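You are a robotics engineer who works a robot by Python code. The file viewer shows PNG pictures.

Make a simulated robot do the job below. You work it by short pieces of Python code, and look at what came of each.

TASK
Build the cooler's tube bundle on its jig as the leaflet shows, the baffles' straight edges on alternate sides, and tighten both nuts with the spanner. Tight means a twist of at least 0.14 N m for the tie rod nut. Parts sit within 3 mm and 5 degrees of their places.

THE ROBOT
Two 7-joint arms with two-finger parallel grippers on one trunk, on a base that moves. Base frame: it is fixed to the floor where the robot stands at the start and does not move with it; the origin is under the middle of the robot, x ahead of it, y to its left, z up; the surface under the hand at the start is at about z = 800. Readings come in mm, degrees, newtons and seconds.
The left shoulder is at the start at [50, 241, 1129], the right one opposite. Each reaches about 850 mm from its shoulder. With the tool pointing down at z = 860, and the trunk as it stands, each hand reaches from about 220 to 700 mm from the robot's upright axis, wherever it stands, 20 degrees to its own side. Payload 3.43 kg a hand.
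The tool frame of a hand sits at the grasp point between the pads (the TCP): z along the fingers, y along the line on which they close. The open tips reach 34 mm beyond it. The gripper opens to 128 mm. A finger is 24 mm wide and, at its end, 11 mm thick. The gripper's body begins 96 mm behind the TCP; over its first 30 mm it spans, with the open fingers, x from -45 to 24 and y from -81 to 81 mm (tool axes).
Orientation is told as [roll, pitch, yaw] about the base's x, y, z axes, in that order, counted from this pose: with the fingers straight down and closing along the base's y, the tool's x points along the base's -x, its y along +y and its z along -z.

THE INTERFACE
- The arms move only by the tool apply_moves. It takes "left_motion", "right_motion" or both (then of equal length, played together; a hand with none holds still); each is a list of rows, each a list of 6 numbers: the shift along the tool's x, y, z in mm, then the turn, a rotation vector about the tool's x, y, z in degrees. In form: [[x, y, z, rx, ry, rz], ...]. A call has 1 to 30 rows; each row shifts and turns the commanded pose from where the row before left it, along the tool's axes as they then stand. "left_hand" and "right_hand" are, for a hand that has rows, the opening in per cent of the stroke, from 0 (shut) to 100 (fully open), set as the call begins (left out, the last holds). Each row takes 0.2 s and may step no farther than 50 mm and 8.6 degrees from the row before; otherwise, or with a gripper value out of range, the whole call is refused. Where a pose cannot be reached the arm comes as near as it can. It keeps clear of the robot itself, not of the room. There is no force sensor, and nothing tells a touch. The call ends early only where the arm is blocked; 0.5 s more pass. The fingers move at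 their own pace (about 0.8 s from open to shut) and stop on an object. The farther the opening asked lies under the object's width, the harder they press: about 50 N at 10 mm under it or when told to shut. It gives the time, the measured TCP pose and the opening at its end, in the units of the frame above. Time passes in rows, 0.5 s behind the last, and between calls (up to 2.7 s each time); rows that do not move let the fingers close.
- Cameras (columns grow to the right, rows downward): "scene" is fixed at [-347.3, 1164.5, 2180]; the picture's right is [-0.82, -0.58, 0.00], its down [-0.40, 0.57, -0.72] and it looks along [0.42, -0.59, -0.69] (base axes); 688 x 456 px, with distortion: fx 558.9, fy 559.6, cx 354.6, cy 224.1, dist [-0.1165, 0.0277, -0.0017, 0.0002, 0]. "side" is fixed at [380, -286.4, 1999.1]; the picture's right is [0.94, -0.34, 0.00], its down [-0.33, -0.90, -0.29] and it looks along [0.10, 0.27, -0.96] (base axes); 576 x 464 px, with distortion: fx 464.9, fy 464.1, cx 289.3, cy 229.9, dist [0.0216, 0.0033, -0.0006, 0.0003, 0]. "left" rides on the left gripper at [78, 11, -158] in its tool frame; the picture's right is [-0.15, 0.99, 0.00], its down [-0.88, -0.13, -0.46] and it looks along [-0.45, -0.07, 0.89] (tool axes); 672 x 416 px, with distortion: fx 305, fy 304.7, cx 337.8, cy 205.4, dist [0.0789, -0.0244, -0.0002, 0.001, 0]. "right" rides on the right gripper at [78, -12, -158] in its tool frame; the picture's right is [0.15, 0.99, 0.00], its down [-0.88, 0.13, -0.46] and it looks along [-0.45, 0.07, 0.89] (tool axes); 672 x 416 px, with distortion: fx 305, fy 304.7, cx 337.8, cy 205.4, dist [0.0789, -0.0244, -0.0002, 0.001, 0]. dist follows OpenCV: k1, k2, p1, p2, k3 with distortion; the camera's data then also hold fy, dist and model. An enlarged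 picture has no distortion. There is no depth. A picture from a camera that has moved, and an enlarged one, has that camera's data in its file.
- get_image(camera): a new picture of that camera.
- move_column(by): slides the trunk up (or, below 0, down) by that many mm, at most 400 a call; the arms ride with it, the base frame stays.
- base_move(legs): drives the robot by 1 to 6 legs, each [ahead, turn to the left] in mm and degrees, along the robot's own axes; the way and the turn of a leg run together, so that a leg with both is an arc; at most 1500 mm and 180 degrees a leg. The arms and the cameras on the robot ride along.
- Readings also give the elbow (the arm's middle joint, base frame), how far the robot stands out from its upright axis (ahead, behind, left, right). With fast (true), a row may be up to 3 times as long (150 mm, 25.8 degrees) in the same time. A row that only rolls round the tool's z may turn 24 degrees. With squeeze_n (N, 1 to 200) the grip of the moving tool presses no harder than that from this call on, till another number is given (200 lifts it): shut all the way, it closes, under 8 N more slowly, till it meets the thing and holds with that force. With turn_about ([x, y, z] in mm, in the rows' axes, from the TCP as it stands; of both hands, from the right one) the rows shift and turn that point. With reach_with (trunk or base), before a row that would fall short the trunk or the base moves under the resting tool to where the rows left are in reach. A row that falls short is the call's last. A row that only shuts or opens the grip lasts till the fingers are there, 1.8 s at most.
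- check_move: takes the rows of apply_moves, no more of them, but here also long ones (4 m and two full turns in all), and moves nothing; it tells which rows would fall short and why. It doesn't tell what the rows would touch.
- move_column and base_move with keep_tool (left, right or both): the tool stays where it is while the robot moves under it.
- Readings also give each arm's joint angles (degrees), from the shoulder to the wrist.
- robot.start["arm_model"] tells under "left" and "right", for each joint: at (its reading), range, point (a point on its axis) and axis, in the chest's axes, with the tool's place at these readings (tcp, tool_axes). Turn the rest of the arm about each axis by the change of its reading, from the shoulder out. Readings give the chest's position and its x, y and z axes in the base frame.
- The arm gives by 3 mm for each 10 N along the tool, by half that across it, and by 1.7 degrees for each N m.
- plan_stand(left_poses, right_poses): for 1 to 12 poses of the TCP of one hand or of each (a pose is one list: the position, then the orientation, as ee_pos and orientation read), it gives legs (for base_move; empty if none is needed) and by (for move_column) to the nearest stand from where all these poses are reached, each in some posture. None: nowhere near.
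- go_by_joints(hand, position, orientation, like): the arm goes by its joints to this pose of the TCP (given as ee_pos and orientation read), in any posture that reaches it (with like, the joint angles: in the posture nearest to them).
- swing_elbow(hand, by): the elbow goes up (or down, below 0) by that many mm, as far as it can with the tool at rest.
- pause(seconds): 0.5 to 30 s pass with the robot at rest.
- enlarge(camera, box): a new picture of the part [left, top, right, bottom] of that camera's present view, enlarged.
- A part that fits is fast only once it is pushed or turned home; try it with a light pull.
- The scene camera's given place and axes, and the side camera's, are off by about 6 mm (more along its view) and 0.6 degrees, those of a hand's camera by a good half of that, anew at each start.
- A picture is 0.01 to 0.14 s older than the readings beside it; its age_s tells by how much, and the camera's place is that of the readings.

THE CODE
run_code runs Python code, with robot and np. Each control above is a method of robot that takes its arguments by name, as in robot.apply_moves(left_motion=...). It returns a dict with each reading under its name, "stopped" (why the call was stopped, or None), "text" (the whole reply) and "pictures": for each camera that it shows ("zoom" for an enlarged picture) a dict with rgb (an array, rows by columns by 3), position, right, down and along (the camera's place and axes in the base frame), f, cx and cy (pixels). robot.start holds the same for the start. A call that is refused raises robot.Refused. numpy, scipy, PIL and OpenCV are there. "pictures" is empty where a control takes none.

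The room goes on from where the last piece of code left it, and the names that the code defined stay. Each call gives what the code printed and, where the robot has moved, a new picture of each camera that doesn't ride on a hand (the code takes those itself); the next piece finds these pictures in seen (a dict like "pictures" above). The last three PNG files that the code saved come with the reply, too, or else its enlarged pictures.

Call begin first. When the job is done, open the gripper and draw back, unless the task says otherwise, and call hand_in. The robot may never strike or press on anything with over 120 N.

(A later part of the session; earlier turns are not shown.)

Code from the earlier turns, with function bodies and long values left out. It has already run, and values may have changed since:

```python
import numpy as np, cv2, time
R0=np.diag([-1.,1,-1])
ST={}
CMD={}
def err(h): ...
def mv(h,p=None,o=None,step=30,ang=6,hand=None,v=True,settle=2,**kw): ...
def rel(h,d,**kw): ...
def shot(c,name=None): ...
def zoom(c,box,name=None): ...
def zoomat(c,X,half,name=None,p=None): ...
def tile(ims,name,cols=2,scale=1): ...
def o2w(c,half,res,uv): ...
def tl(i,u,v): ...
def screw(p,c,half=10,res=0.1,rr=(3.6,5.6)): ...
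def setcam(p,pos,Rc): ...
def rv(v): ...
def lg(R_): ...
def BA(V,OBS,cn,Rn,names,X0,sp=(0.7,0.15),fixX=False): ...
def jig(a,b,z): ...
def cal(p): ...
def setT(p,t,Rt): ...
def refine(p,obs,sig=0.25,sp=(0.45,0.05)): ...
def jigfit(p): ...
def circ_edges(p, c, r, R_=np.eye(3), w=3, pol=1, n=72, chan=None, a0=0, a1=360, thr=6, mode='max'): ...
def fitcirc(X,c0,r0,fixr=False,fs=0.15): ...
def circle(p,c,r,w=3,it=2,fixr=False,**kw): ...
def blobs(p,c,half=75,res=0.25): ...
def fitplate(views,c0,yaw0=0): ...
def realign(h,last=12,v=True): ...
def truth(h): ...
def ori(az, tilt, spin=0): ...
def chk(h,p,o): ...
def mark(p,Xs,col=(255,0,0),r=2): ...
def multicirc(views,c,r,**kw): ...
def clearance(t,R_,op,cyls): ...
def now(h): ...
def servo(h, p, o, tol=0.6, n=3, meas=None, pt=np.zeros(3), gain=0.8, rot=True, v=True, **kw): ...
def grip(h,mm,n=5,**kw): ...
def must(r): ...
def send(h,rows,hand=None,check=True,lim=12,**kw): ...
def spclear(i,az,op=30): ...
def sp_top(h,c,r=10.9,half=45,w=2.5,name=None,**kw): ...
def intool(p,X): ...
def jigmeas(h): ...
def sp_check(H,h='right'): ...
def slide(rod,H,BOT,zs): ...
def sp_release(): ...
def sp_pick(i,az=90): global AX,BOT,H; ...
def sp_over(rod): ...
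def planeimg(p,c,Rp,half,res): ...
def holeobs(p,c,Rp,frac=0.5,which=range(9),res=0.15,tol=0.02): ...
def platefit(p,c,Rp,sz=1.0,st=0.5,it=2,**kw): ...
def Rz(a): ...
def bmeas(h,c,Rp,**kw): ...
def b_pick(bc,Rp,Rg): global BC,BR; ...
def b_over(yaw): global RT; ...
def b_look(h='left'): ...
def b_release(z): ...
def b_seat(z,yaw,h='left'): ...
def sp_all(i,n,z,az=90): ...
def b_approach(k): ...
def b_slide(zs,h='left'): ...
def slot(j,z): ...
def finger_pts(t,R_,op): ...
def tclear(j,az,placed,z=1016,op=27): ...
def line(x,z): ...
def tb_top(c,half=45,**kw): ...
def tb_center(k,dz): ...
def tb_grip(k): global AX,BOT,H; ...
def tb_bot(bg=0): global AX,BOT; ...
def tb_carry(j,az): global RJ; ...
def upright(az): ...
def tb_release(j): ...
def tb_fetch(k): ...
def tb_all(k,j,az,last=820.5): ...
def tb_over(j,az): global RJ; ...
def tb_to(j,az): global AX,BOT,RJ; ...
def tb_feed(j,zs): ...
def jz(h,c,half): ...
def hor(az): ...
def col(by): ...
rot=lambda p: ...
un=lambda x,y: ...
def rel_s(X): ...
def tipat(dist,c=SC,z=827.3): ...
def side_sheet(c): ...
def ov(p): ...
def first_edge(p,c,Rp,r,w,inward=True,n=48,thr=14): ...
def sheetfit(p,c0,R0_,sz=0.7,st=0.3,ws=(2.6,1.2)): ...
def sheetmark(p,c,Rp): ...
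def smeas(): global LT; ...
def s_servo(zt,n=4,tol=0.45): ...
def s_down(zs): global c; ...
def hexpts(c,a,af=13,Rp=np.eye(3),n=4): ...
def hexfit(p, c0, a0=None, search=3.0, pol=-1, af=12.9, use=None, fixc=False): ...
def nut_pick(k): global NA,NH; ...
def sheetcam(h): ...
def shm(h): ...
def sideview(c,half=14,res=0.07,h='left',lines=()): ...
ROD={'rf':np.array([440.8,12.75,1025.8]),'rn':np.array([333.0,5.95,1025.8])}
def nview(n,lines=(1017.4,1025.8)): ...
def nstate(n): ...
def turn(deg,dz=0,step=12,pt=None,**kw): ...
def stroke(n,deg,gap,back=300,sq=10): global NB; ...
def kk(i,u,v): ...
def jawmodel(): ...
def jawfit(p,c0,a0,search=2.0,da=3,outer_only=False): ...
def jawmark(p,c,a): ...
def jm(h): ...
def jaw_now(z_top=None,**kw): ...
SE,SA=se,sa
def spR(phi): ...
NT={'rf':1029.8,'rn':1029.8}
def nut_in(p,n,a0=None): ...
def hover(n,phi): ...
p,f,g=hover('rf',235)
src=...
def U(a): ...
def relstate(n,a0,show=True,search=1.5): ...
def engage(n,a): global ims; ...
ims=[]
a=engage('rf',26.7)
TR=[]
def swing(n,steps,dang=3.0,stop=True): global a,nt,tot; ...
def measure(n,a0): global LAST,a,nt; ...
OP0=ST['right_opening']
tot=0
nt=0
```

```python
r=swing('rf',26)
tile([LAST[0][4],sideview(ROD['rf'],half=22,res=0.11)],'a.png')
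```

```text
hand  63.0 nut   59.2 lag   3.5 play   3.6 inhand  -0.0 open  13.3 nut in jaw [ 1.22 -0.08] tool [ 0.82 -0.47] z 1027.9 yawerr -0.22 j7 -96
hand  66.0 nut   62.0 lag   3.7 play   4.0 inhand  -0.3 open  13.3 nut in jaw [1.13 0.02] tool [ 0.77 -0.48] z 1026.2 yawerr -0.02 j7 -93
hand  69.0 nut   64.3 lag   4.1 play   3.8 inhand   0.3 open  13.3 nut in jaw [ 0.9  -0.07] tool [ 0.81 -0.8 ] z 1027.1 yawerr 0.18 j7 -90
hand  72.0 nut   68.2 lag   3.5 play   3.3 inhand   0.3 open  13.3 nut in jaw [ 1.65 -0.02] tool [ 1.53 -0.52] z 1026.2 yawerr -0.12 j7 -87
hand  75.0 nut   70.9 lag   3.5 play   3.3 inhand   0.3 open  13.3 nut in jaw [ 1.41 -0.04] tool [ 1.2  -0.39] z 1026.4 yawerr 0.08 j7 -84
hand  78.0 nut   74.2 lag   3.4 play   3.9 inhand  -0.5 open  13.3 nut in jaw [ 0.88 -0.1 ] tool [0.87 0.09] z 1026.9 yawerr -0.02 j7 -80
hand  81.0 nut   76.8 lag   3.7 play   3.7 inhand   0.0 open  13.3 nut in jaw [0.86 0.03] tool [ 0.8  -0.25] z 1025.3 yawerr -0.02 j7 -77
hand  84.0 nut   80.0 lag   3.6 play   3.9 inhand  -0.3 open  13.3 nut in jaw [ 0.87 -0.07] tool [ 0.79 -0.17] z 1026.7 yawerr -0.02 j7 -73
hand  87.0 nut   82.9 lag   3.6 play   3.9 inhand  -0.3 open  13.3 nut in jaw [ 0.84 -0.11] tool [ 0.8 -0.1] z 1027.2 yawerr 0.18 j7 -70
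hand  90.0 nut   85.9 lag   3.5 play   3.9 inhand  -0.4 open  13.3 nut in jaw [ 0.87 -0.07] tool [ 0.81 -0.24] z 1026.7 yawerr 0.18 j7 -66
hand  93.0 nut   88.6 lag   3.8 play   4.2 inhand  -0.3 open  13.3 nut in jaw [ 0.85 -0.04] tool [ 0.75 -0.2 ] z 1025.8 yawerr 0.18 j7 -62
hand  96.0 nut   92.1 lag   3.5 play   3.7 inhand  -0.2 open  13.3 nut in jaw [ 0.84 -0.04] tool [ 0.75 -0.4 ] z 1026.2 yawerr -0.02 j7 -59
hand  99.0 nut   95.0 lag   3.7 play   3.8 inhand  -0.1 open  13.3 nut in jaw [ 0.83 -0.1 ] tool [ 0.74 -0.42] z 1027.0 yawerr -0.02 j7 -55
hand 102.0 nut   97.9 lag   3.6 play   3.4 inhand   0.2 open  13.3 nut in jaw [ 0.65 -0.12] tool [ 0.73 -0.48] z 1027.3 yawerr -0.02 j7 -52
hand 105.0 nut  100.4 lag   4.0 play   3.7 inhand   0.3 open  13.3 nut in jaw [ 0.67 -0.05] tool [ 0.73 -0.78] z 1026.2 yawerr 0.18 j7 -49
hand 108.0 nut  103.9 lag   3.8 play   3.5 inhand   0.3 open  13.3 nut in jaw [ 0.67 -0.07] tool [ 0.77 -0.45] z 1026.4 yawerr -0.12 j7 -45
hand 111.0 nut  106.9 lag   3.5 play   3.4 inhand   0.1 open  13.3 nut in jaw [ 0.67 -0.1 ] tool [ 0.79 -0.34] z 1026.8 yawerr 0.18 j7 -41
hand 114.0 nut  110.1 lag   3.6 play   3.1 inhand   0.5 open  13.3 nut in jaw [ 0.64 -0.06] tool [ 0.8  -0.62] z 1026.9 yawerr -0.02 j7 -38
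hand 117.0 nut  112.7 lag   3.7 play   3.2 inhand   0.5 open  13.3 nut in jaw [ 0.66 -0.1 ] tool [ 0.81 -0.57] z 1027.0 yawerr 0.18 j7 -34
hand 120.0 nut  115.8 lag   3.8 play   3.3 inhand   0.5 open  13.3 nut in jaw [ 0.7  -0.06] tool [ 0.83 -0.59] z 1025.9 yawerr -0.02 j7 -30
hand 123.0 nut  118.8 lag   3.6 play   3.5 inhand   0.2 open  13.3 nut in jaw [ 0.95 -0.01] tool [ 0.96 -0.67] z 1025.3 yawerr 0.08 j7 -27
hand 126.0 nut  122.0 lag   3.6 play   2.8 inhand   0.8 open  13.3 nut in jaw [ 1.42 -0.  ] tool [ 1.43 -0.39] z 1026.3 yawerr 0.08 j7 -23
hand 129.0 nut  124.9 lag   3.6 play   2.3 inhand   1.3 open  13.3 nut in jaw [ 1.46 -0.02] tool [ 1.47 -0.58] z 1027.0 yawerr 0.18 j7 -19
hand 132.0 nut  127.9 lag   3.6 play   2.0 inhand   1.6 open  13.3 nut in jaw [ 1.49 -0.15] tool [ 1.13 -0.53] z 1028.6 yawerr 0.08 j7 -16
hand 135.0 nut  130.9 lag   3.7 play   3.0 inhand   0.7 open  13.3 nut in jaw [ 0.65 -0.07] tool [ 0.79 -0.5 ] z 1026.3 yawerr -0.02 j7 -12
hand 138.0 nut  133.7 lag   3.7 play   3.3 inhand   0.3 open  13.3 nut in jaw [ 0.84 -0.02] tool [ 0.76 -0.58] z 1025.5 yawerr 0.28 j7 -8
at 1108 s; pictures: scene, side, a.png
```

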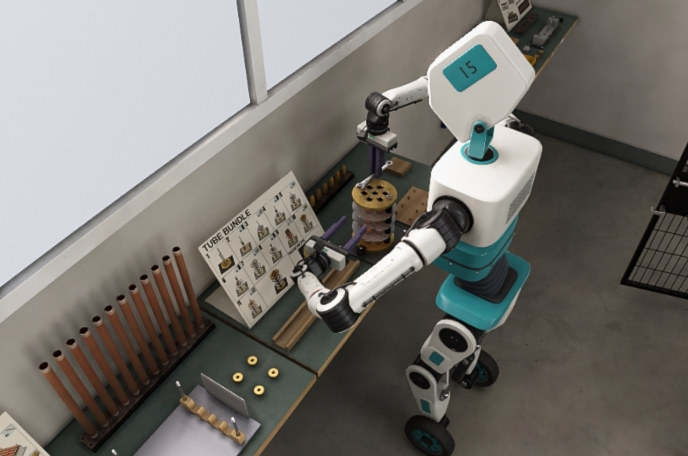

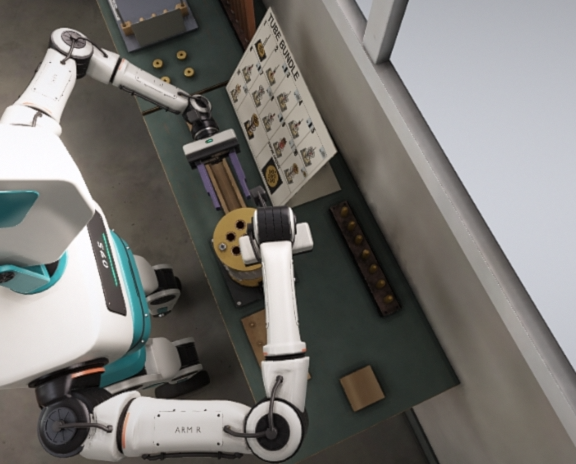

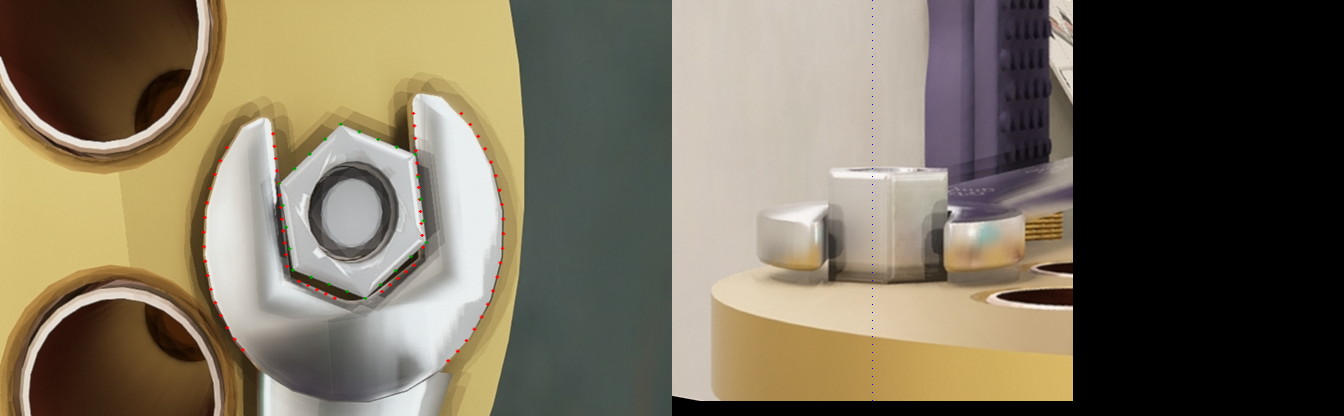

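```python
r=swing('rf',18)
tile([LAST[0][4],sideview(ROD['rf'],half=22,res=0.11)],'a.png')
```

```text
hand 141.0 nut  137.3 lag   3.5 play   2.2 inhand   1.3 open  13.3 nut in jaw [ 0.61 -0.11] tool [ 0.78 -0.44] z 1027.3 yawerr -0.12 j7 -4
hand 144.0 nut  139.9 lag   3.7 play   1.9 inhand   1.8 open  13.3 nut in jaw [ 0.63 -0.04] tool [ 0.81 -0.68] z 1026.4 yawerr 0.08 j7 -0
hand 147.0 nut  143.1 lag   3.4 play   2.3 inhand   1.1 open  13.3 nut in jaw [ 0.6  -0.03] tool [ 0.8  -0.46] z 1026.6 yawerr 0.08 j7 3
hand 150.0 nut  145.8 lag   3.7 play   2.2 inhand   1.5 open  13.3 nut in jaw [ 0.61 -0.06] tool [ 0.81 -0.45] z 1026.0 yawerr 0.08 j7 7
hand 153.0 nut  149.2 lag   3.5 play   4.2 inhand  -0.7 open  13.3 nut in jaw [ 1.14 -0.09] tool [ 0.82 -0.26] z 1025.9 yawerr -0.12 j7 11
hand 156.0 nut  151.9 lag   3.6 play   3.3 inhand   0.3 open  13.3 nut in jaw [ 1.23 -0.16] tool [ 0.98 -0.24] z 1026.0 yawerr 0.18 j7 15
hand 159.0 nut  155.1 lag   3.4 play   2.5 inhand   0.9 open  13.3 nut in jaw [ 0.82 -0.01] tool [ 0.85 -0.25] z 1027.0 yawerr 0.18 j7 18
hand 162.0 nut  158.0 lag   3.5 play   1.9 inhand   1.6 open  13.3 nut in jaw [ 0.62 -0.12] tool [ 0.85 -0.27] z 1027.7 yawerr 0.08 j7 22
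hand 165.0 nut  160.9 lag   3.7 play   2.1 inhand   1.5 open  13.3 nut in jaw [ 0.64 -0.09] tool [ 0.86 -0.42] z 1026.7 yawerr 0.08 j7 26
hand 168.0 nut  163.7 lag   3.7 play   2.5 inhand   1.3 open  13.3 nut in jaw [ 0.62 -0.04] tool [ 0.85 -0.52] z 1026.5 yawerr 0.18 j7 30
hand 171.0 nut  166.5 lag   4.0 play   3.1 inhand   0.9 open  13.3 nut in jaw [ 1.08 -0.19] tool [ 0.87 -0.62] z 1027.0 yawerr 0.08 j7 34
hand 174.0 nut  169.9 lag   3.7 play   2.7 inhand   1.0 open  13.3 nut in jaw [ 1.12 -0.14] tool [ 0.91 -0.67] z 1026.1 yawerr -0.02 j7 37
hand 177.0 nut  172.9 lag   3.6 play   3.5 inhand   0.1 open  13.3 nut in jaw [ 1.18 -0.07] tool [ 1.03 -0.6 ] z 1026.3 yawerr 0.08 j7 41
hand 180.0 nut  175.9 lag   3.7 play   3.6 inhand   0.2 open  13.3 nut in jaw [ 1.42 -0.06] tool [ 1.1  -0.53] z 1026.4 yawerr -0.02 j7 45
hand 183.0 nut  178.8 lag   3.6 play   3.3 inhand   0.3 open  13.3 nut in jaw [ 1.58 -0.05] tool [ 1.41 -0.7 ] z 1026.5 yawerr 0.18 j7 48
hand 186.0 nut  181.7 lag   3.9 play   3.5 inhand   0.4 open  13.3 nut in jaw [ 1.6  -0.03] tool [ 1.4  -1.02] z 1025.9 yawerr -0.02 j7 52
hand 189.0 nut  185.0 lag   3.9 play   3.7 inhand   0.1 open  13.3 nut in jaw [ 1.62 -0.05] tool [ 1.4 -0.7] z 1026.4 yawerr -0.32 j7 56
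hand 192.0 nut  188.3 lag   3.4 play   3.4 inhand   0.1 open  13.3 nut in jaw [ 1.58 -0.  ] tool [ 1.31 -0.5 ] z 1025.2 yawerr -0.02 j7 60
at 1122 s; pictures: scene, side, a.png
```

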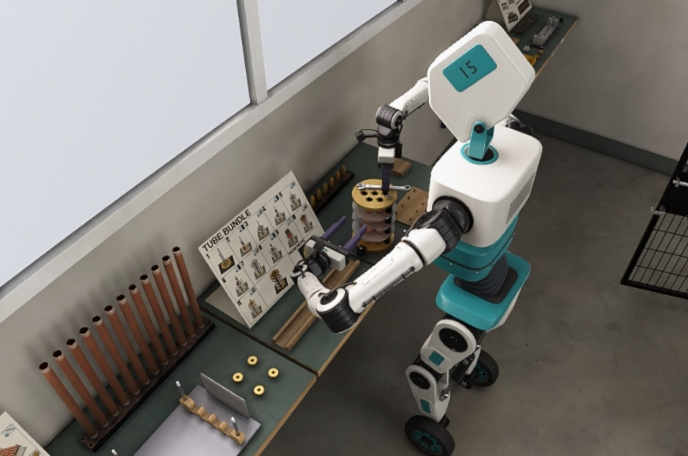

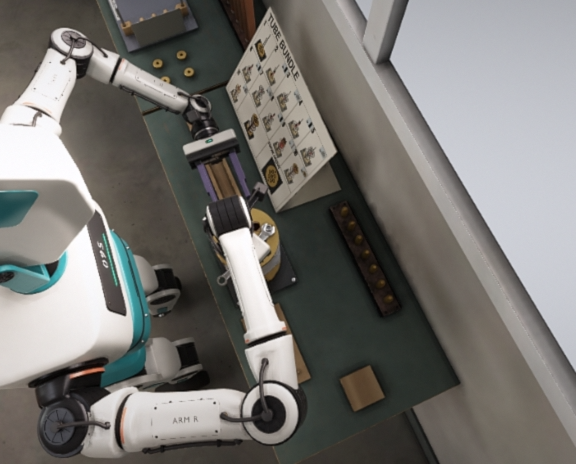

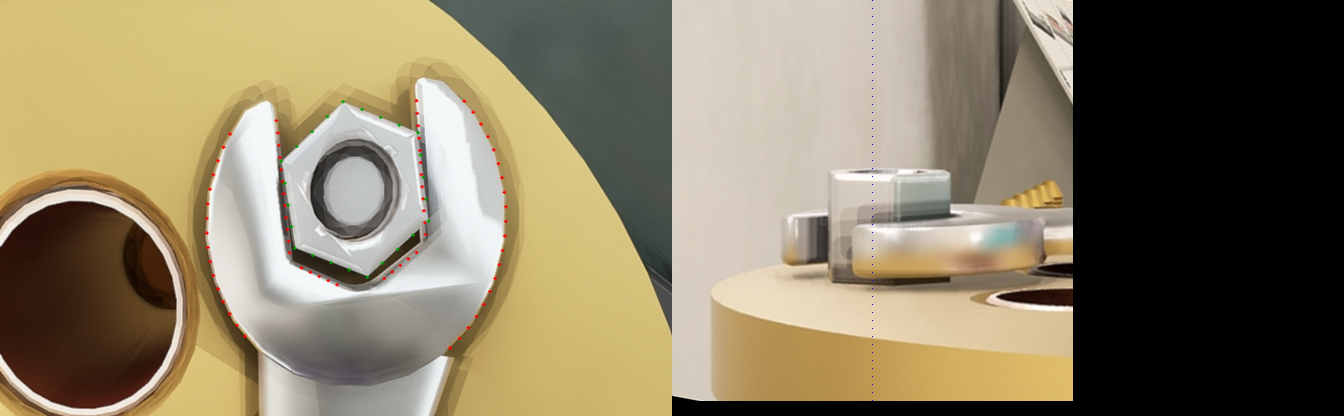

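```python
grip('right',0,n=4,squeeze_n=3); OP0=ST['right_opening']
measure('rf',a)
r=swing('rf',3)
tile([LAST[0][4],sideview(ROD['rf'],half=22,res=0.11),shot('right')],'a.png')
```

```text
right opening 13.4
hand 192.0 nut  188.1 lag   3.6 play   3.8 inhand  -0.2 open  13.4 nut in jaw [ 1.45 -0.01] tool [ 1.07 -0.41] z 1025.6 yawerr -0.02 j7 59
hand 195.0 nut  191.6 lag   3.2 play   3.1 inhand   0.1 open  13.4 nut in jaw [ 0.96 -0.  ] tool [ 0.82 -0.02] z 1025.5 yawerr -0.22 j7 63
hand 198.0 nut  194.4 lag   3.2 play   3.2 inhand   0.0 open  13.4 nut in jaw [ 0.95 -0.03] tool [ 0.74 -0.17] z 1025.9 yawerr 0.08 j7 66
hand 201.0 nut  197.5 lag   3.3 play   3.1 inhand   0.1 open  13.4 nut in jaw [0.92 0.  ] tool [ 0.7 -0.1] z 1025.3 yawerr -0.22 j7 70
at 1125 s; pictures: scene, side, a.png
```

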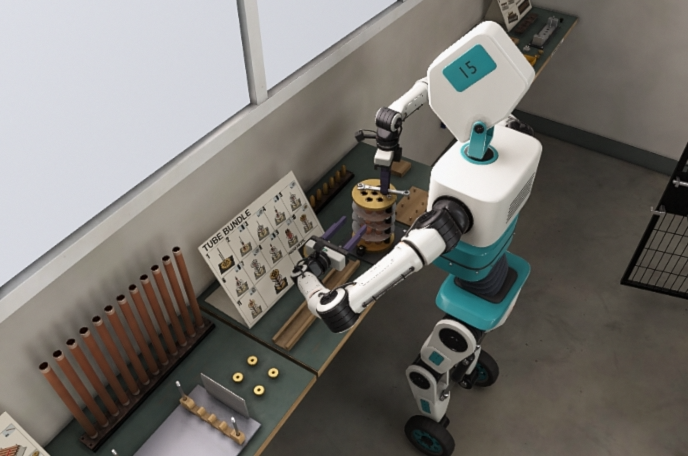

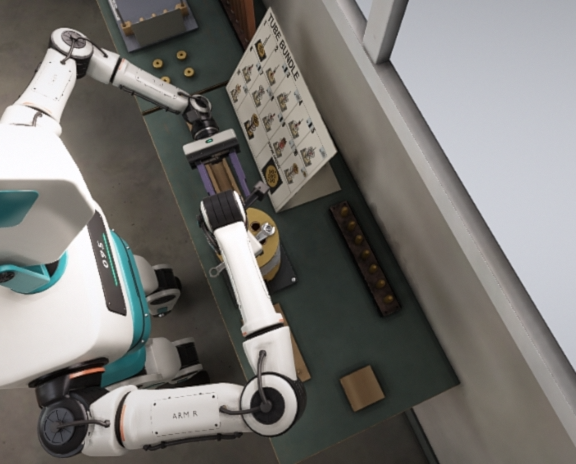

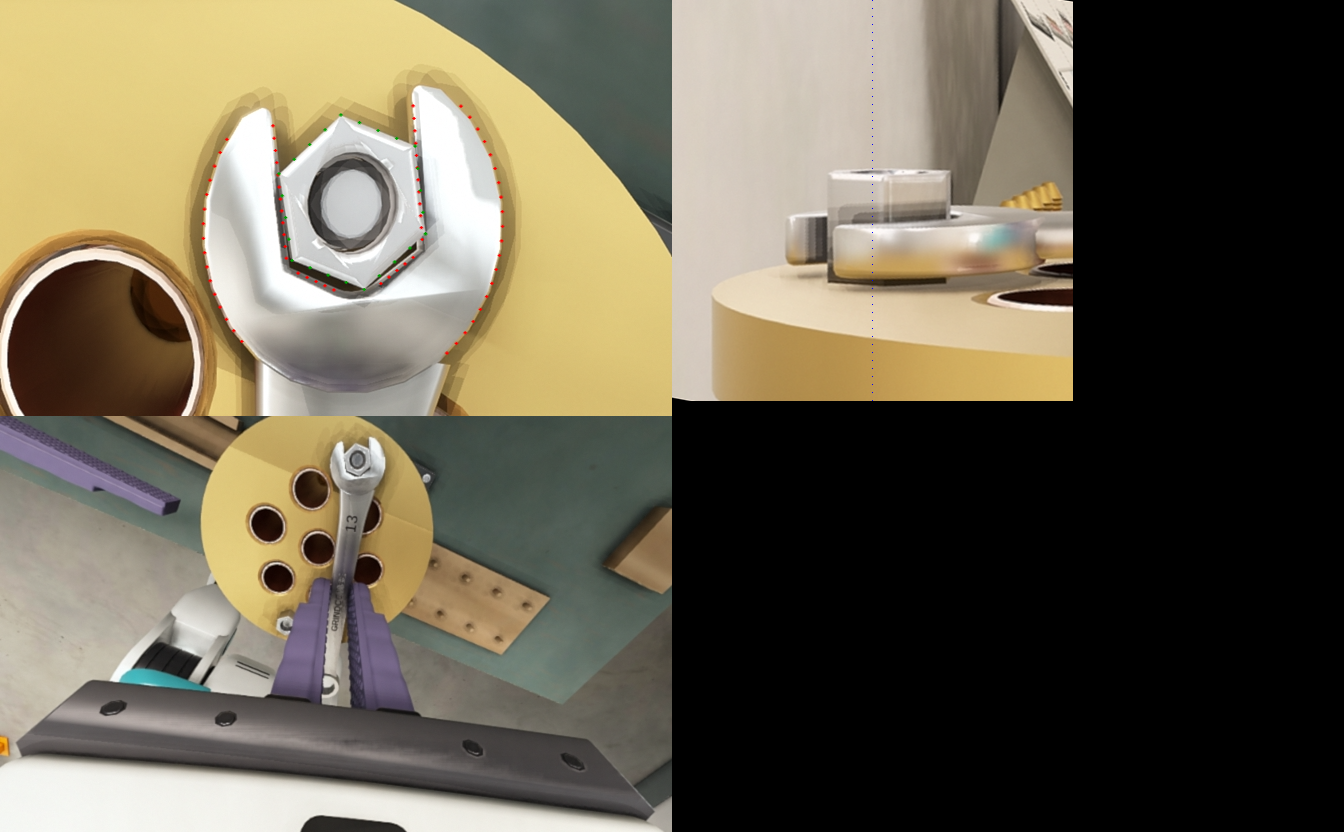

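```python
def disengage(back=3.0):
    global SE,SA
    grip('right',0,n=4,squeeze_n=30)
    d,da,f,g,im,se,sa=LAST[0]; pt=np.r_[LAST[1][:2],0]; Rr=Rz(-back); sh=pt-Rr@pt
    send('right',[[*map(float,sh),0.,0.,-back]]+[[0.]*6])
    u=U(f[1]+back)
    rel('right',-u*18,step=2.5,v=False); rel('right',[0,0,28],step=7,v=False)
    p,f,se,sa=jaw_now(); print('in hand',se-SE,sa-SA,f[2],ST['right_opening']); SE,SA=se,sa
disengage()
mv('left',[385,140,946],ori(-88,90,180),step=8)
def closeup(n):
    return sideview(np.r_[ROD[n][:2],1022],half=11,res=0.04)
tile([closeup('rf'),closeup('rn')],'a.png')
```

```text
right opening 12.4
in hand [-0.17  0.14  0.  ] 0.8281225155874665 3.71 12.4
left cmd [385. 140. 946.] [-92.  90.   0.] err [ 0.1 -0.9  0.8] [-0.39 -0.08  0.1 ] open 64.4 q [  43   63  -81   93   -3   59 -127]
at 1131 s; pictures: scene, side, a.png
```

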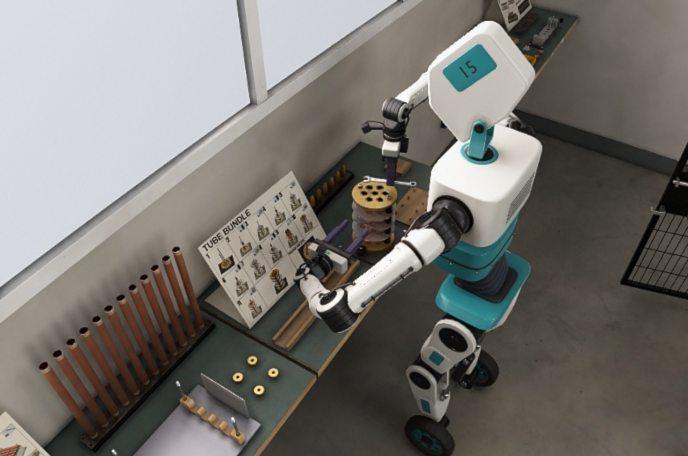

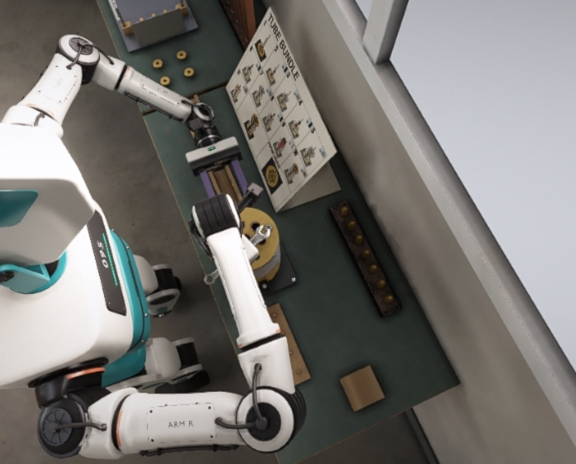

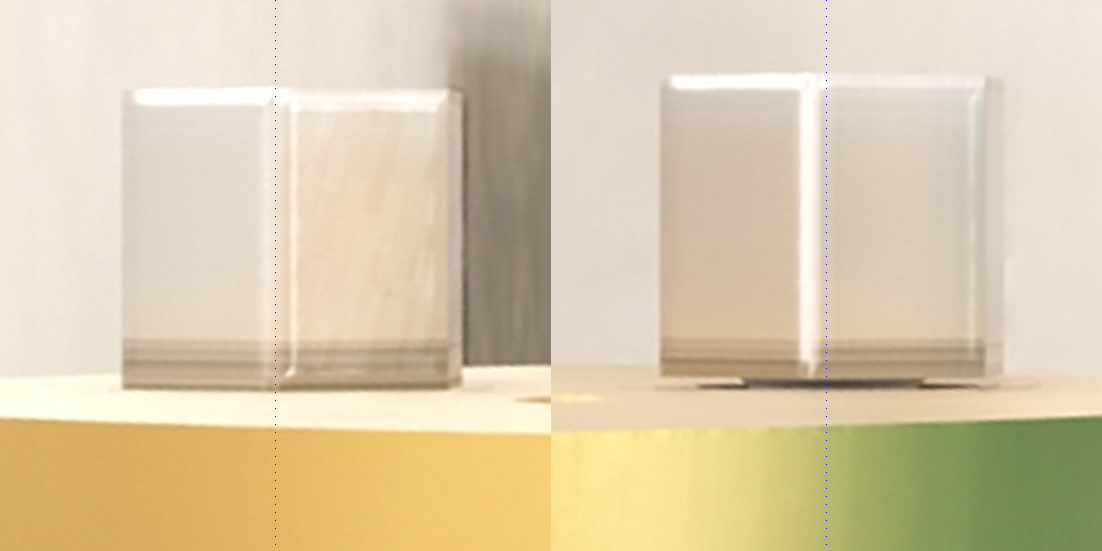

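```python
SA=15.5
NT['rf']=1029.4
p,f,g=hover('rf',98.5)
ims=[]
a=engage('rf',g[1])
def swing(n,steps,dang=3.0,stop=True,base=4.3):
    global a,tot,nt
    for i in range(steps):
        d,da,f,g,im,se,sa=LAST[0]
        p_t=LAST[1]
        corr=np.r_[(p_t-(SE+Rz(-SA)@[0.9,0,0])+[0,0.15,0])[:2],0]; corr=np.where(np.abs(corr)>0.5,corr*0.5,0); corr=np.clip(corr,-0.5,0.5)
        dz=f[0][2]-1026.8; corr[2]=np.clip(dz*0.4,-0.5,0.5) if abs(dz)>0.8 else 0
        k=2; Rr=Rz(dang/k); pt=np.r_[p_t[:2],0]; sh=pt-Rr@pt+corr/k
        send('right',[[*map(float,sh),0.,0.,dang/k]]*k+[[0.]*6],check=True)
        tot+=dang; st=measure(n,a-dang)
        if stop and (ST['right_opening']>OP0+1.2 or TR[-1][3]>base+1.2 or tot-nt>T0+base+2.2): print('TIGHT?'); return True
    return False
grip('right',0,n=4,squeeze_n=1.5); OP0=ST['right_opening']
nt0=nt; tot=nt; T0=0
measure('rf',a)
r=swing('rf',5,dang=2)
tile([LAST[0][4],sideview(ROD['rf'],half=22,res=0.11),shot('right')],'a.png')
```

```text
right cmd [ 433.74  -67.04 1083.59] [  0.  -0. -97.] err [ 1.76 -0.76 -0.49] [-0.01 -0.1  -0.3 ] open 12.4 q [ 99  24 -84  97 -80  99  -8]
jaw (array([ 443.43,    9.8 , 1039.92]), np.float64(98.80499491285954), np.float64(4.27)) [ 0.09 -0.09  0.  ] 0.16558260525872015 nut [   0.25    0.03 1029.4 ] (np.float64(8.054532345804917), np.float64(3.74))
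nut in jaw [3.29 1.89] dang -0.6 nut ang 8.21 head z 1039.9 in-hand [ 0.1  -0.09] 0.17 open 12.4 q 4.27 3.8
nut in jaw [17.45  0.17] dang -0.02 nut ang 7.91 head z 1027.5 in-hand [-0.02 -0.11] -0.17 open 12.4 q 4.66 2.2
nut in jaw [17.35  0.11] dang -0.1 nut ang 7.87 head z 1027.7 in-hand [-0.02 -0.1 ] -0.13 open 12.4 q 4.67 2.22
nut in jaw [13.61 -0.15] dang 1.49 nut ang 9.51 head z 1026.8 in-hand [ 0.02 -0.09] -0.01 open 12.4 q 4.56 3.09
nut in jaw [9.62 0.04] dang 1.67 nut ang 8.52 head z 1026.9 in-hand [ 0.04 -0.07] -1.21 open 12.4 q 4.27 4.55
nut in jaw [5.05 0.06] dang 2.98 nut ang 8.56 head z 1026.2 in-hand [ 0.05 -0.04] -2.3 open 12.4 q 3.97 4.69
nut in jaw [ 2.29 -0.33] dang 0.68 nut ang 8.48 head z 1026.8 in-hand [-0.   -0.17] -0.21 open 12.4 q 3.99 4.94
nut in jaw [ 0.93 -0.32] dang 0.88 nut ang 8.5 head z 1027.1 in-hand [-0.02 -0.16] -0.32 open 12.4 q 3.93 4.94
right opening 13.2
hand 197.5 nut  197.6 lag   0.7 play   1.3 inhand  -0.6 open  13.2 nut in jaw [ 0.88 -0.19] tool [ 0.81 -0.07] z 1027.0 yawerr -0.10 j7 -7
hand 199.5 nut  197.6 lag   2.4 play   2.5 inhand  -0.0 open  13.2 nut in jaw [ 0.86 -0.23] tool [ 0.74 -0.34] z 1027.6 yawerr -0.00 j7 -4
hand 201.5 nut  199.5 lag   2.5 play   2.5 inhand   0.0 open  13.2 nut in jaw [ 0.9  -0.16] tool [ 0.63 -0.31] z 1026.7 yawerr 0.20 j7 -2
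hand 203.5 nut  201.4 lag   2.5 play   1.9 inhand   0.5 open  13.2 nut in jaw [ 0.92 -0.16] tool [ 0.55 -0.54] z 1026.3 yawerr 0.30 j7 0
hand 205.5 nut  203.0 lag   3.2 play   2.9 inhand   0.3 open  13.4 nut in jaw [ 0.91 -0.14] tool [ 0.51 -0.68] z 1026.0 yawerr -0.10 j7 3
hand 207.5 nut  205.1 lag   2.9 play   2.4 inhand   0.4 open  13.4 nut in jaw [ 0.92 -0.19] tool [ 0.51 -0.72] z 1027.0 yawerr 0.20 j7 5
at 1148 s; pictures: scene, side, a.png
```

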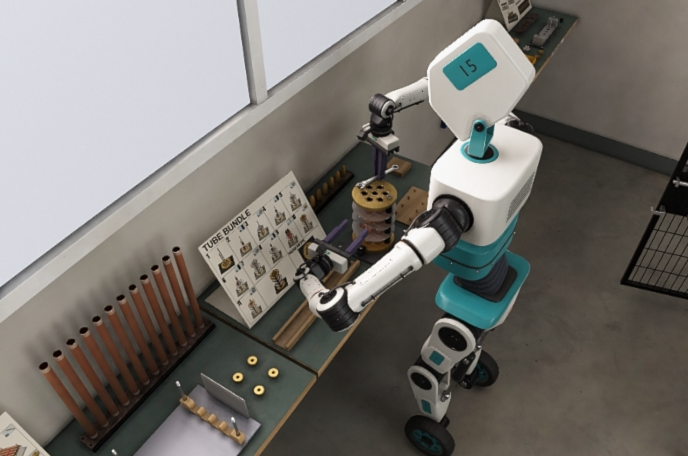

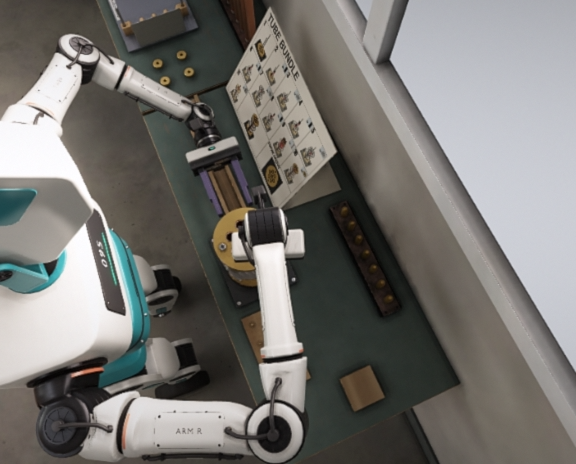

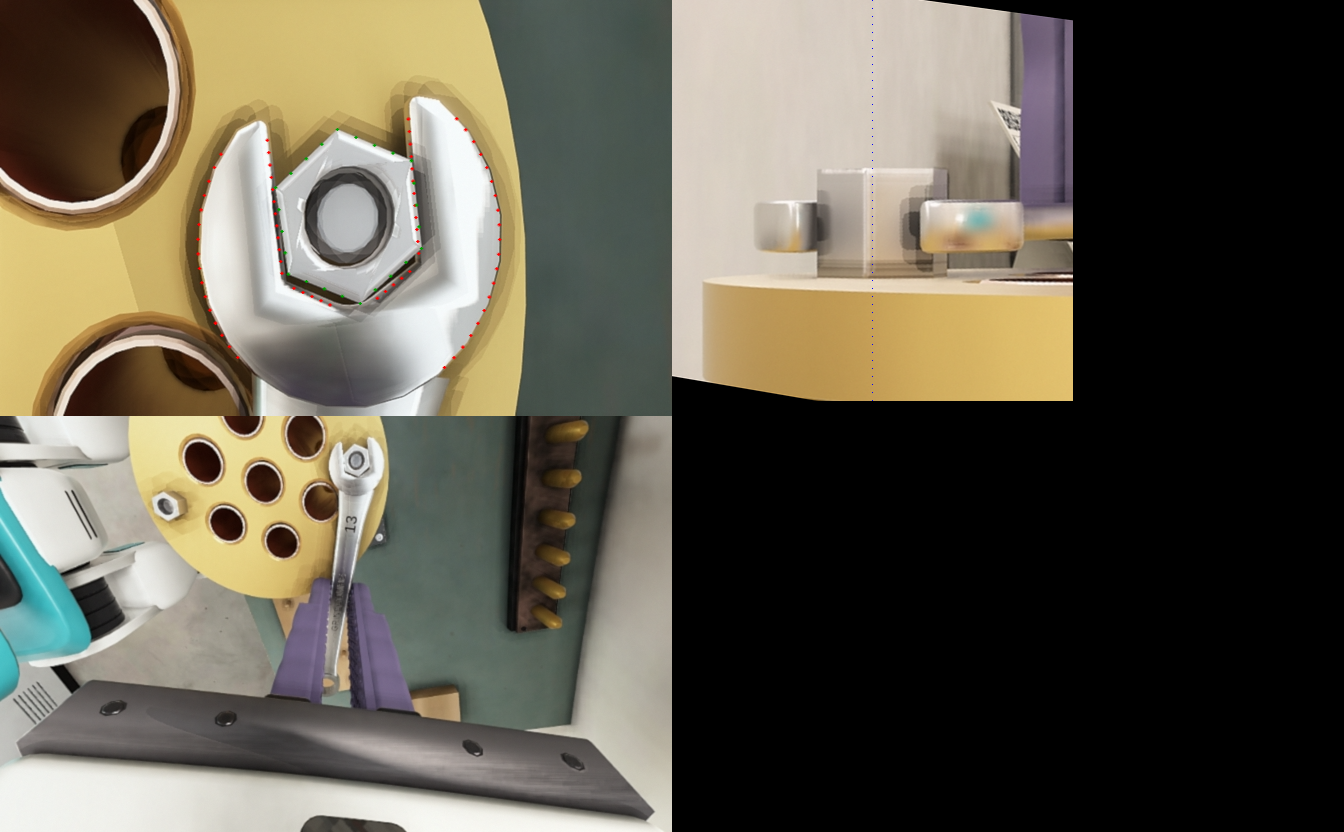

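```python
import inspect
from PIL import Image
r=robot.get_image(camera='right'); Image.fromarray(r['pictures']['right']['rgb']).save('r.png')
r=robot.get_image(camera='left'); Image.fromarray(r['pictures']['left']['rgb']).save('l.png')
r=robot.get_image(camera='side'); Image.fromarray(r['pictures']['side']['rgb']).save('s.png')
print(TR[-30:])
```

```text
[('rf', 135.0, np.float64(130.9442696248522), np.float64(3.709403430168308), np.float64(3.003115556600065), np.float64(0.7062878735682432), 13.3), ('rf', 138.0, np.float64(133.6647409118238), np.float64(3.658804631064541), np.float64(3.3435817487391972), np.float64(0.3152228823253438), 13.3), ('rf', 141.0, np.float64(137.25556093085856), np.float64(3.492887056232462), np.float64(2.160382007215759), np.float64(1.332505049016703), 13.3), ('rf', 144.0, np.float64(139.86848188869936), np.float64(3.7177380441836476), np.float64(1.871738682809763), np.float64(1.8459993613738845), 13.3), ('rf', 147.0, np.float64(143.13267236751346), np.float64(3.4183273953744617), np.float64(2.281213220430587), np.float64(1.1371141749438891), 13.3), ('rf', 150.0, np.float64(145.8387720261375), np.float64(3.683807970418286), np.float64(2.1704259369749366), np.float64(1.5133820334433494), 13.3), ('rf', 153.0, np.float64(149.24616111774912), np.float64(3.454364952824122), np.float64(4.162183005476535), np.float64(-0.7078180526524136), 13.3), ('rf', 156.0, np.float64(151.88879018817022), np.float64(3.5995754261933115), np.float64(3.3186162722942214), np.float64(0.2809591538990901), 13.3), ('rf', 159.0, np.float64(155.09513916061826), np.float64(3.3807800073194727), np.float64(2.4961457513233114), np.float64(0.8846342559961613), 13.3), ('rf', 162.0, np.float64(157.96379776777832), np.float64(3.5233522022263344), np.float64(1.9049135993084576), np.float64(1.6184386029178768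), 13.3), ('rf', 165.0, np.float64(160.8809168749382), np.float64(3.651820043551659), np.float64(2.1290131281552647), np.float64(1.5228069153963872), 13.3), ('rf', 168.0, np.float64(163.6810655580059), np.float64(3.7375479018535955), np.float64(2.4801419903575948), np.float64(1.2574059114959937), 13.3), ('rf', 171.0, np.float64(166.53302359810144), np.float64(3.9901057382512946), np.float64(3.1268715055613114), np.float64(0.8632342326899902), 13.3), ('rf', 174.0, np.float64(169.89039646614594), np.float64(3.6799163824564545), np.float64(2.693597721778559), np.float64(0.9863186606778811), 13.3), ('rf', 177.0, np.float64(172.91440182225656), np.float64(3.6489794204562074), np.float64(3.5263190101129567), np.float64(0.12266041034325781), 13.3), ('rf', 180.0, np.float64(175.899131887217), np.float64(3.7394822453511196), np.float64(3.56191766588703), np.float64(0.17756457946407522), 13.3), ('rf', 183.0, np.float64(178.81934396356468), np.float64(3.578180477831445), np.float64(3.2770270815291695), np.float64(0.30115339630228277), 13.3), ('rf', 186.0, np.float64(181.66004467649904), np.float64(3.916997523348755), np.float64(3.5081837034157886), np.float64(0.4088138199329592), 13.3), ('rf', 189.0, np.float64(185.03706196230533), np.float64(3.869640960819339), np.float64(3.73703634249825), np.float64(0.13260461832109627), 13.3), ('rf', 192.0, np.float64(188.25163950007467), np.float64(3.449474820181692), np.float64(3.379219949096978), np.float64(0.07025487108469974), 13.3), ('rf', 192.0, np.float64(188.07014350937303), np.float64(3.6102942243287046), np.float64(3.763689736158234), np.float64(-0.1533955118295296), 13.4), ('rf', 195.0, np.float64(191.64615396154468), np.float64(3.1761159233342084), np.float64(3.091331612204627), np.float64(0.08478431112959584), 13.4), ('rf', 198.0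, np.float64(194.3601900304306), np.float64(3.204397228985272), np.float64(3.1616230972874533), np.float64(0.042774131697825624), 13.4), ('rf', 201.0, np.float64(197.54778891707255), np.float64(3.2716563868034996), np.float64(3.1337881294258523), np.float64(0.1378682573776473), 13.4), ('rf', np.float64(197.54778891707255), np.float64(197.56427307998905), np.float64(0.7093145498720332), np.float64(1.2866177719595697), np.float64(-0.5773032220875507), 13.2), ('rf', np.float64(199.54778891707255), np.float64(197.63730413158655), np.float64(2.4448157170071454), np.float64(2.4795462806987274), np.float64(-0.03473056369159622), 13.2), ('rf', np.float64(201.54778891707255), np.float64(199.48440280735), np.float64(2.4802746123592527), np.float64(2.473274534518552), np.float64(0.007000077840700669), 13.2), ('rf', np.float64(203.54778891707255), np.float64(201.35178050094515), np.float64(2.468154417607444), np.float64(1.9390327402339906), np.float64(0.5291216773734391), 13.2), ('rf', np.float64(205.54778891707255), np.float64(203.00298038288952), np.float64(3.1933148725304292), np.float64(2.8625802891011105), np.float64(0.3307345834293187), 13.4), ('rf', np.float64(207.54778891707255), np.float64(205.14363777535823), np.float64(2.8680149837401245), np.float64(2.4387910370694925), np.float64(0.4292239466706178), 13.4)]
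at 1148 s; pictures: r.png, l.png, s.png
```

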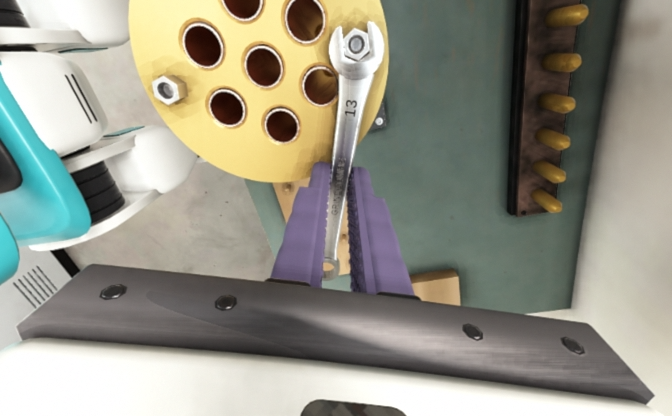

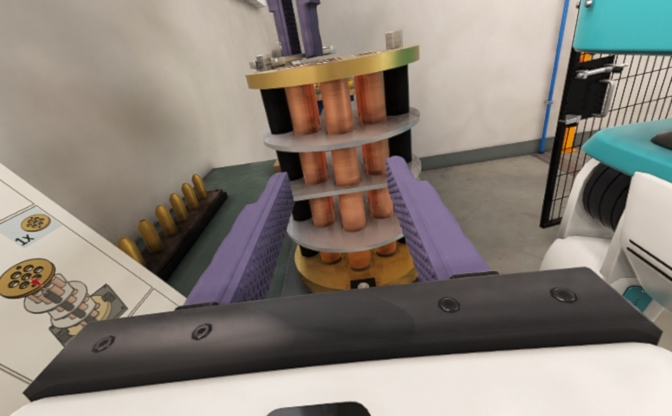

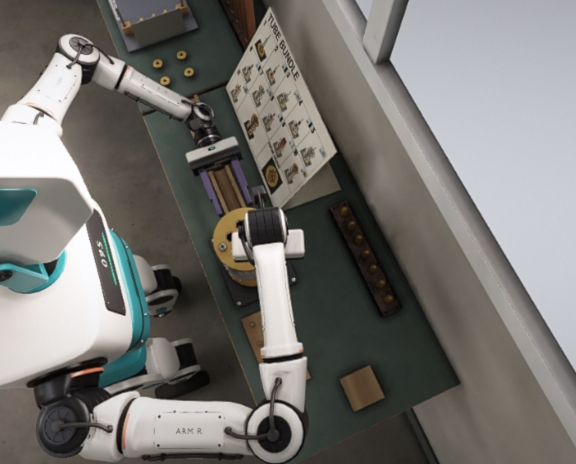

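```python
ims=[]
for i in range(10):
    t_=swing('rf',1,dang=3,base=3.2)
    e=err('right'); print('    err tool',CMD['right'][1].T@e[0],e[1])
    if t_: break
ims=[LAST[0][4]]
Image.fromarray(np.asarray(ims[0])).save('a.png')
Image.fromarray(closeup('rf')).save('b.png')
```

```text
hand 210.5 nut  208.1 lag   2.9 play   2.4 inhand   0.4 open  13.3 nut in jaw [ 0.93 -0.19] tool [ 0.5  -0.65] z 1026.8 yawerr 0.10 j7 9
    err tool [ 0.84 -0.14  0.15] [-0.   0.   0.1]
hand 213.5 nut  211.2 lag   2.9 play   2.5 inhand   0.4 open  13.4 nut in jaw [ 0.93 -0.19] tool [ 0.49 -0.83] z 1026.8 yawerr 0.10 j7 13
    err tool [ 0.06  1.87 -0.05] [0.17 0.14 0.1 ]
hand 216.5 nut  213.9 lag   3.2 play   2.6 inhand   0.7 open  13.4 nut in jaw [ 0.94 -0.18] tool [ 0.42 -1.07] z 1026.7 yawerr -0.00 j7 17
    err tool [ 0.23  1.83 -0.45] [-0.04  0.13 -0.  ]
hand 219.5 nut  217.1 lag   3.2 play   2.8 inhand   0.3 open  13.4 nut in jaw [ 0.93 -0.2 ] tool [ 0.37 -0.8 ] z 1027.2 yawerr -0.10 j7 21
    err tool [-0.03  1.92 -1.15] [-0.01 -0.22 -0.1 ]
hand 222.5 nut  219.9 lag   3.1 play   2.5 inhand   0.6 open  13.4 nut in jaw [ 0.94 -0.21] tool [ 0.36 -0.75] z 1027.2 yawerr 0.10 j7 25
    err tool [ 0.73  2.95 -0.75] [-0.08 -0.31  0.1 ]
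hand 225.5 nut  223.5 lag   2.9 play   2.3 inhand   0.6 open  13.4 nut in jaw [ 0.93 -0.19] tool [ 0.35 -0.71] z 1027.0 yawerr -0.30 j7 29
    err tool [1.23 0.48 0.25] [ 0.16 -0.12 -0.3 ]
hand 228.5 nut  226.3 lag   2.7 play   2.3 inhand   0.5 open  13.4 nut in jaw [ 0.95 -0.2 ] tool [ 0.42 -0.56] z 1027.2 yawerr 0.20 j7 32
    err tool [1.52 2.01 0.15] [ 0.08 -0.06  0.2 ]
hand 231.5 nut  228.5 lag   3.8 play   3.0 inhand   0.8 open  13.4 nut in jaw [ 1.2  -0.21] tool [ 0.8  -0.79] z 1027.3 yawerr -0.10 j7 36
    err tool [ 1.12  1.49 -0.65] [-0.06 -0.22 -0.1 ]
hand 234.5 nut  231.0 lag   4.1 play   3.0 inhand   1.1 open  13.4 nut in jaw [ 1.21 -0.17] tool [ 0.88 -1.12] z 1026.3 yawerr 0.10 j7 40
    err tool [0.66 3.24 0.85] [ 0.29 -0.28  0.1 ]
hand 237.5 nut  234.3 lag   3.8 play   2.3 inhand   1.5 open  13.4 nut in jaw [ 1.24 -0.19] tool [ 1.06 -0.77] z 1026.7 yawerr 0.20 j7 44
    err tool [0.09 1.55 1.25] [ 0.14 -0.15  0.2 ]
Traceback (most recent call last):
  File "code115", line 7, in <module>
    Image.fromarray(np.asarray(ims[0])).save('a.png')
    ~~~~~~~~~~~~~~~^^^^^^^^^^^^^^^^^^^^
TypeError: Cannot handle this data type: (1, 1), |O
at 1156 s; pictures: scene, side, 3450_zoom.png, 3455_zoom.png, 3460_zoom.png
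```

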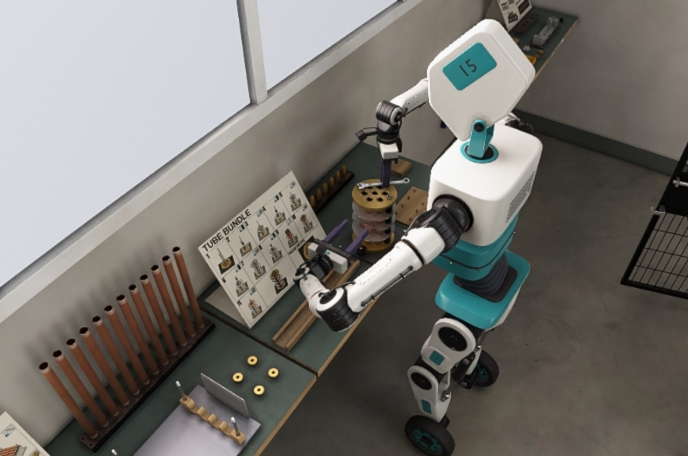

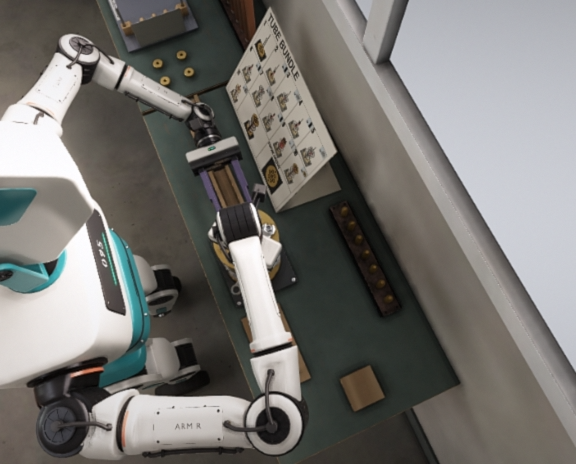

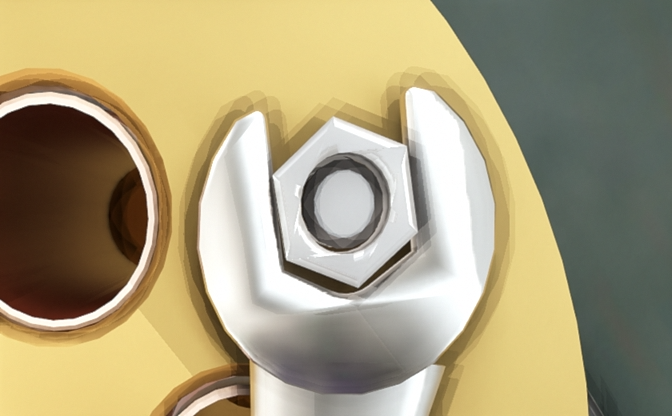

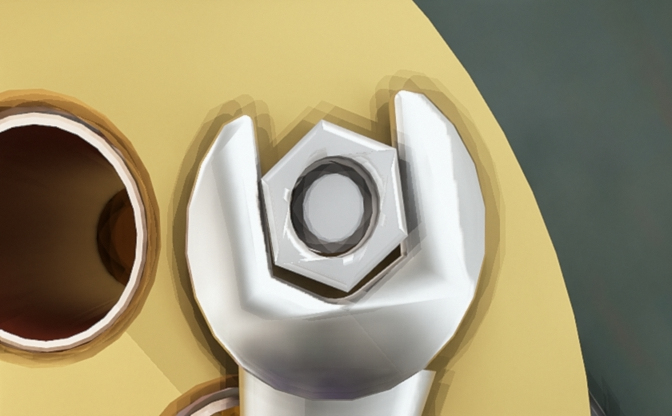

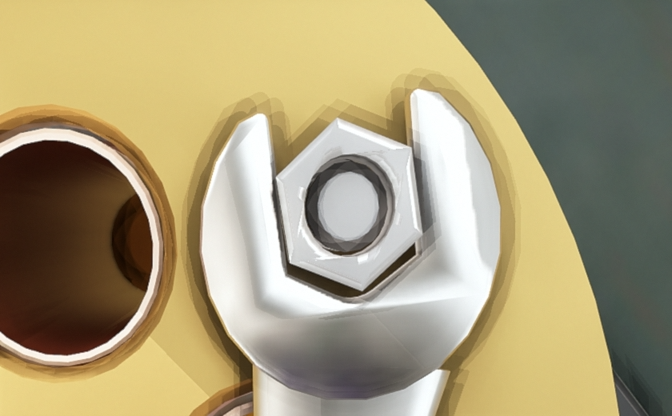

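```python
c1=closeup('rf')
for i in range(6):
    t_=swing('rf',1,dang=3,base=3.6)
    if t_: break
print(ST['right_orientation'],ST['right_ee_pos'])
c2=closeup('rf')
tile([c1,c2],'b.png',2,1)
r=robot.get_image(camera='right'); Image.fromarray(r['pictures']['right']['rgb']).save('r.png')
```

```text
hand 240.5 nut  237.3 lag   3.7 play   2.6 inhand   1.1 open  13.4 nut in jaw [ 1.25 -0.2 ] tool [ 1.18 -0.76] z 1027.4 yawerr 0.10 j7 47
hand 243.5 nut  240.8 lag   3.5 play   1.9 inhand   1.6 open  13.4 nut in jaw [ 1.25 -0.23] tool [ 1.33 -0.69] z 1027.6 yawerr -0.10 j7 51
hand 246.5 nut  243.3 lag   3.7 play   2.6 inhand   1.2 open  13.4 nut in jaw [ 1.26 -0.22] tool [ 1.42 -0.84] z 1027.4 yawerr 0.10 j7 55
hand 249.5 nut  245.9 lag   4.1 play   2.7 inhand   1.4 open  13.4 nut in jaw [ 1.41 -0.15] tool [ 1.53 -0.97] z 1026.8 yawerr 0.10 j7 58
hand 252.5 nut  249.1 lag   4.0 play   2.4 inhand   1.6 open  13.4 nut in jaw [ 1.42 -0.16] tool [ 1.6  -1.19] z 1026.7 yawerr -0.00 j7 62
hand 255.5 nut  252.2 lag   3.9 play   2.3 inhand   1.6 open  13.4 nut in jaw [ 1.44 -0.12] tool [ 1.67 -0.87] z 1026.2 yawerr 0.10 j7 65
[-0.1, 0.1, -155.5] [366.5, -24.2, 1055.9]
at 1160 s; pictures: scene, side, b.png, r.png
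```

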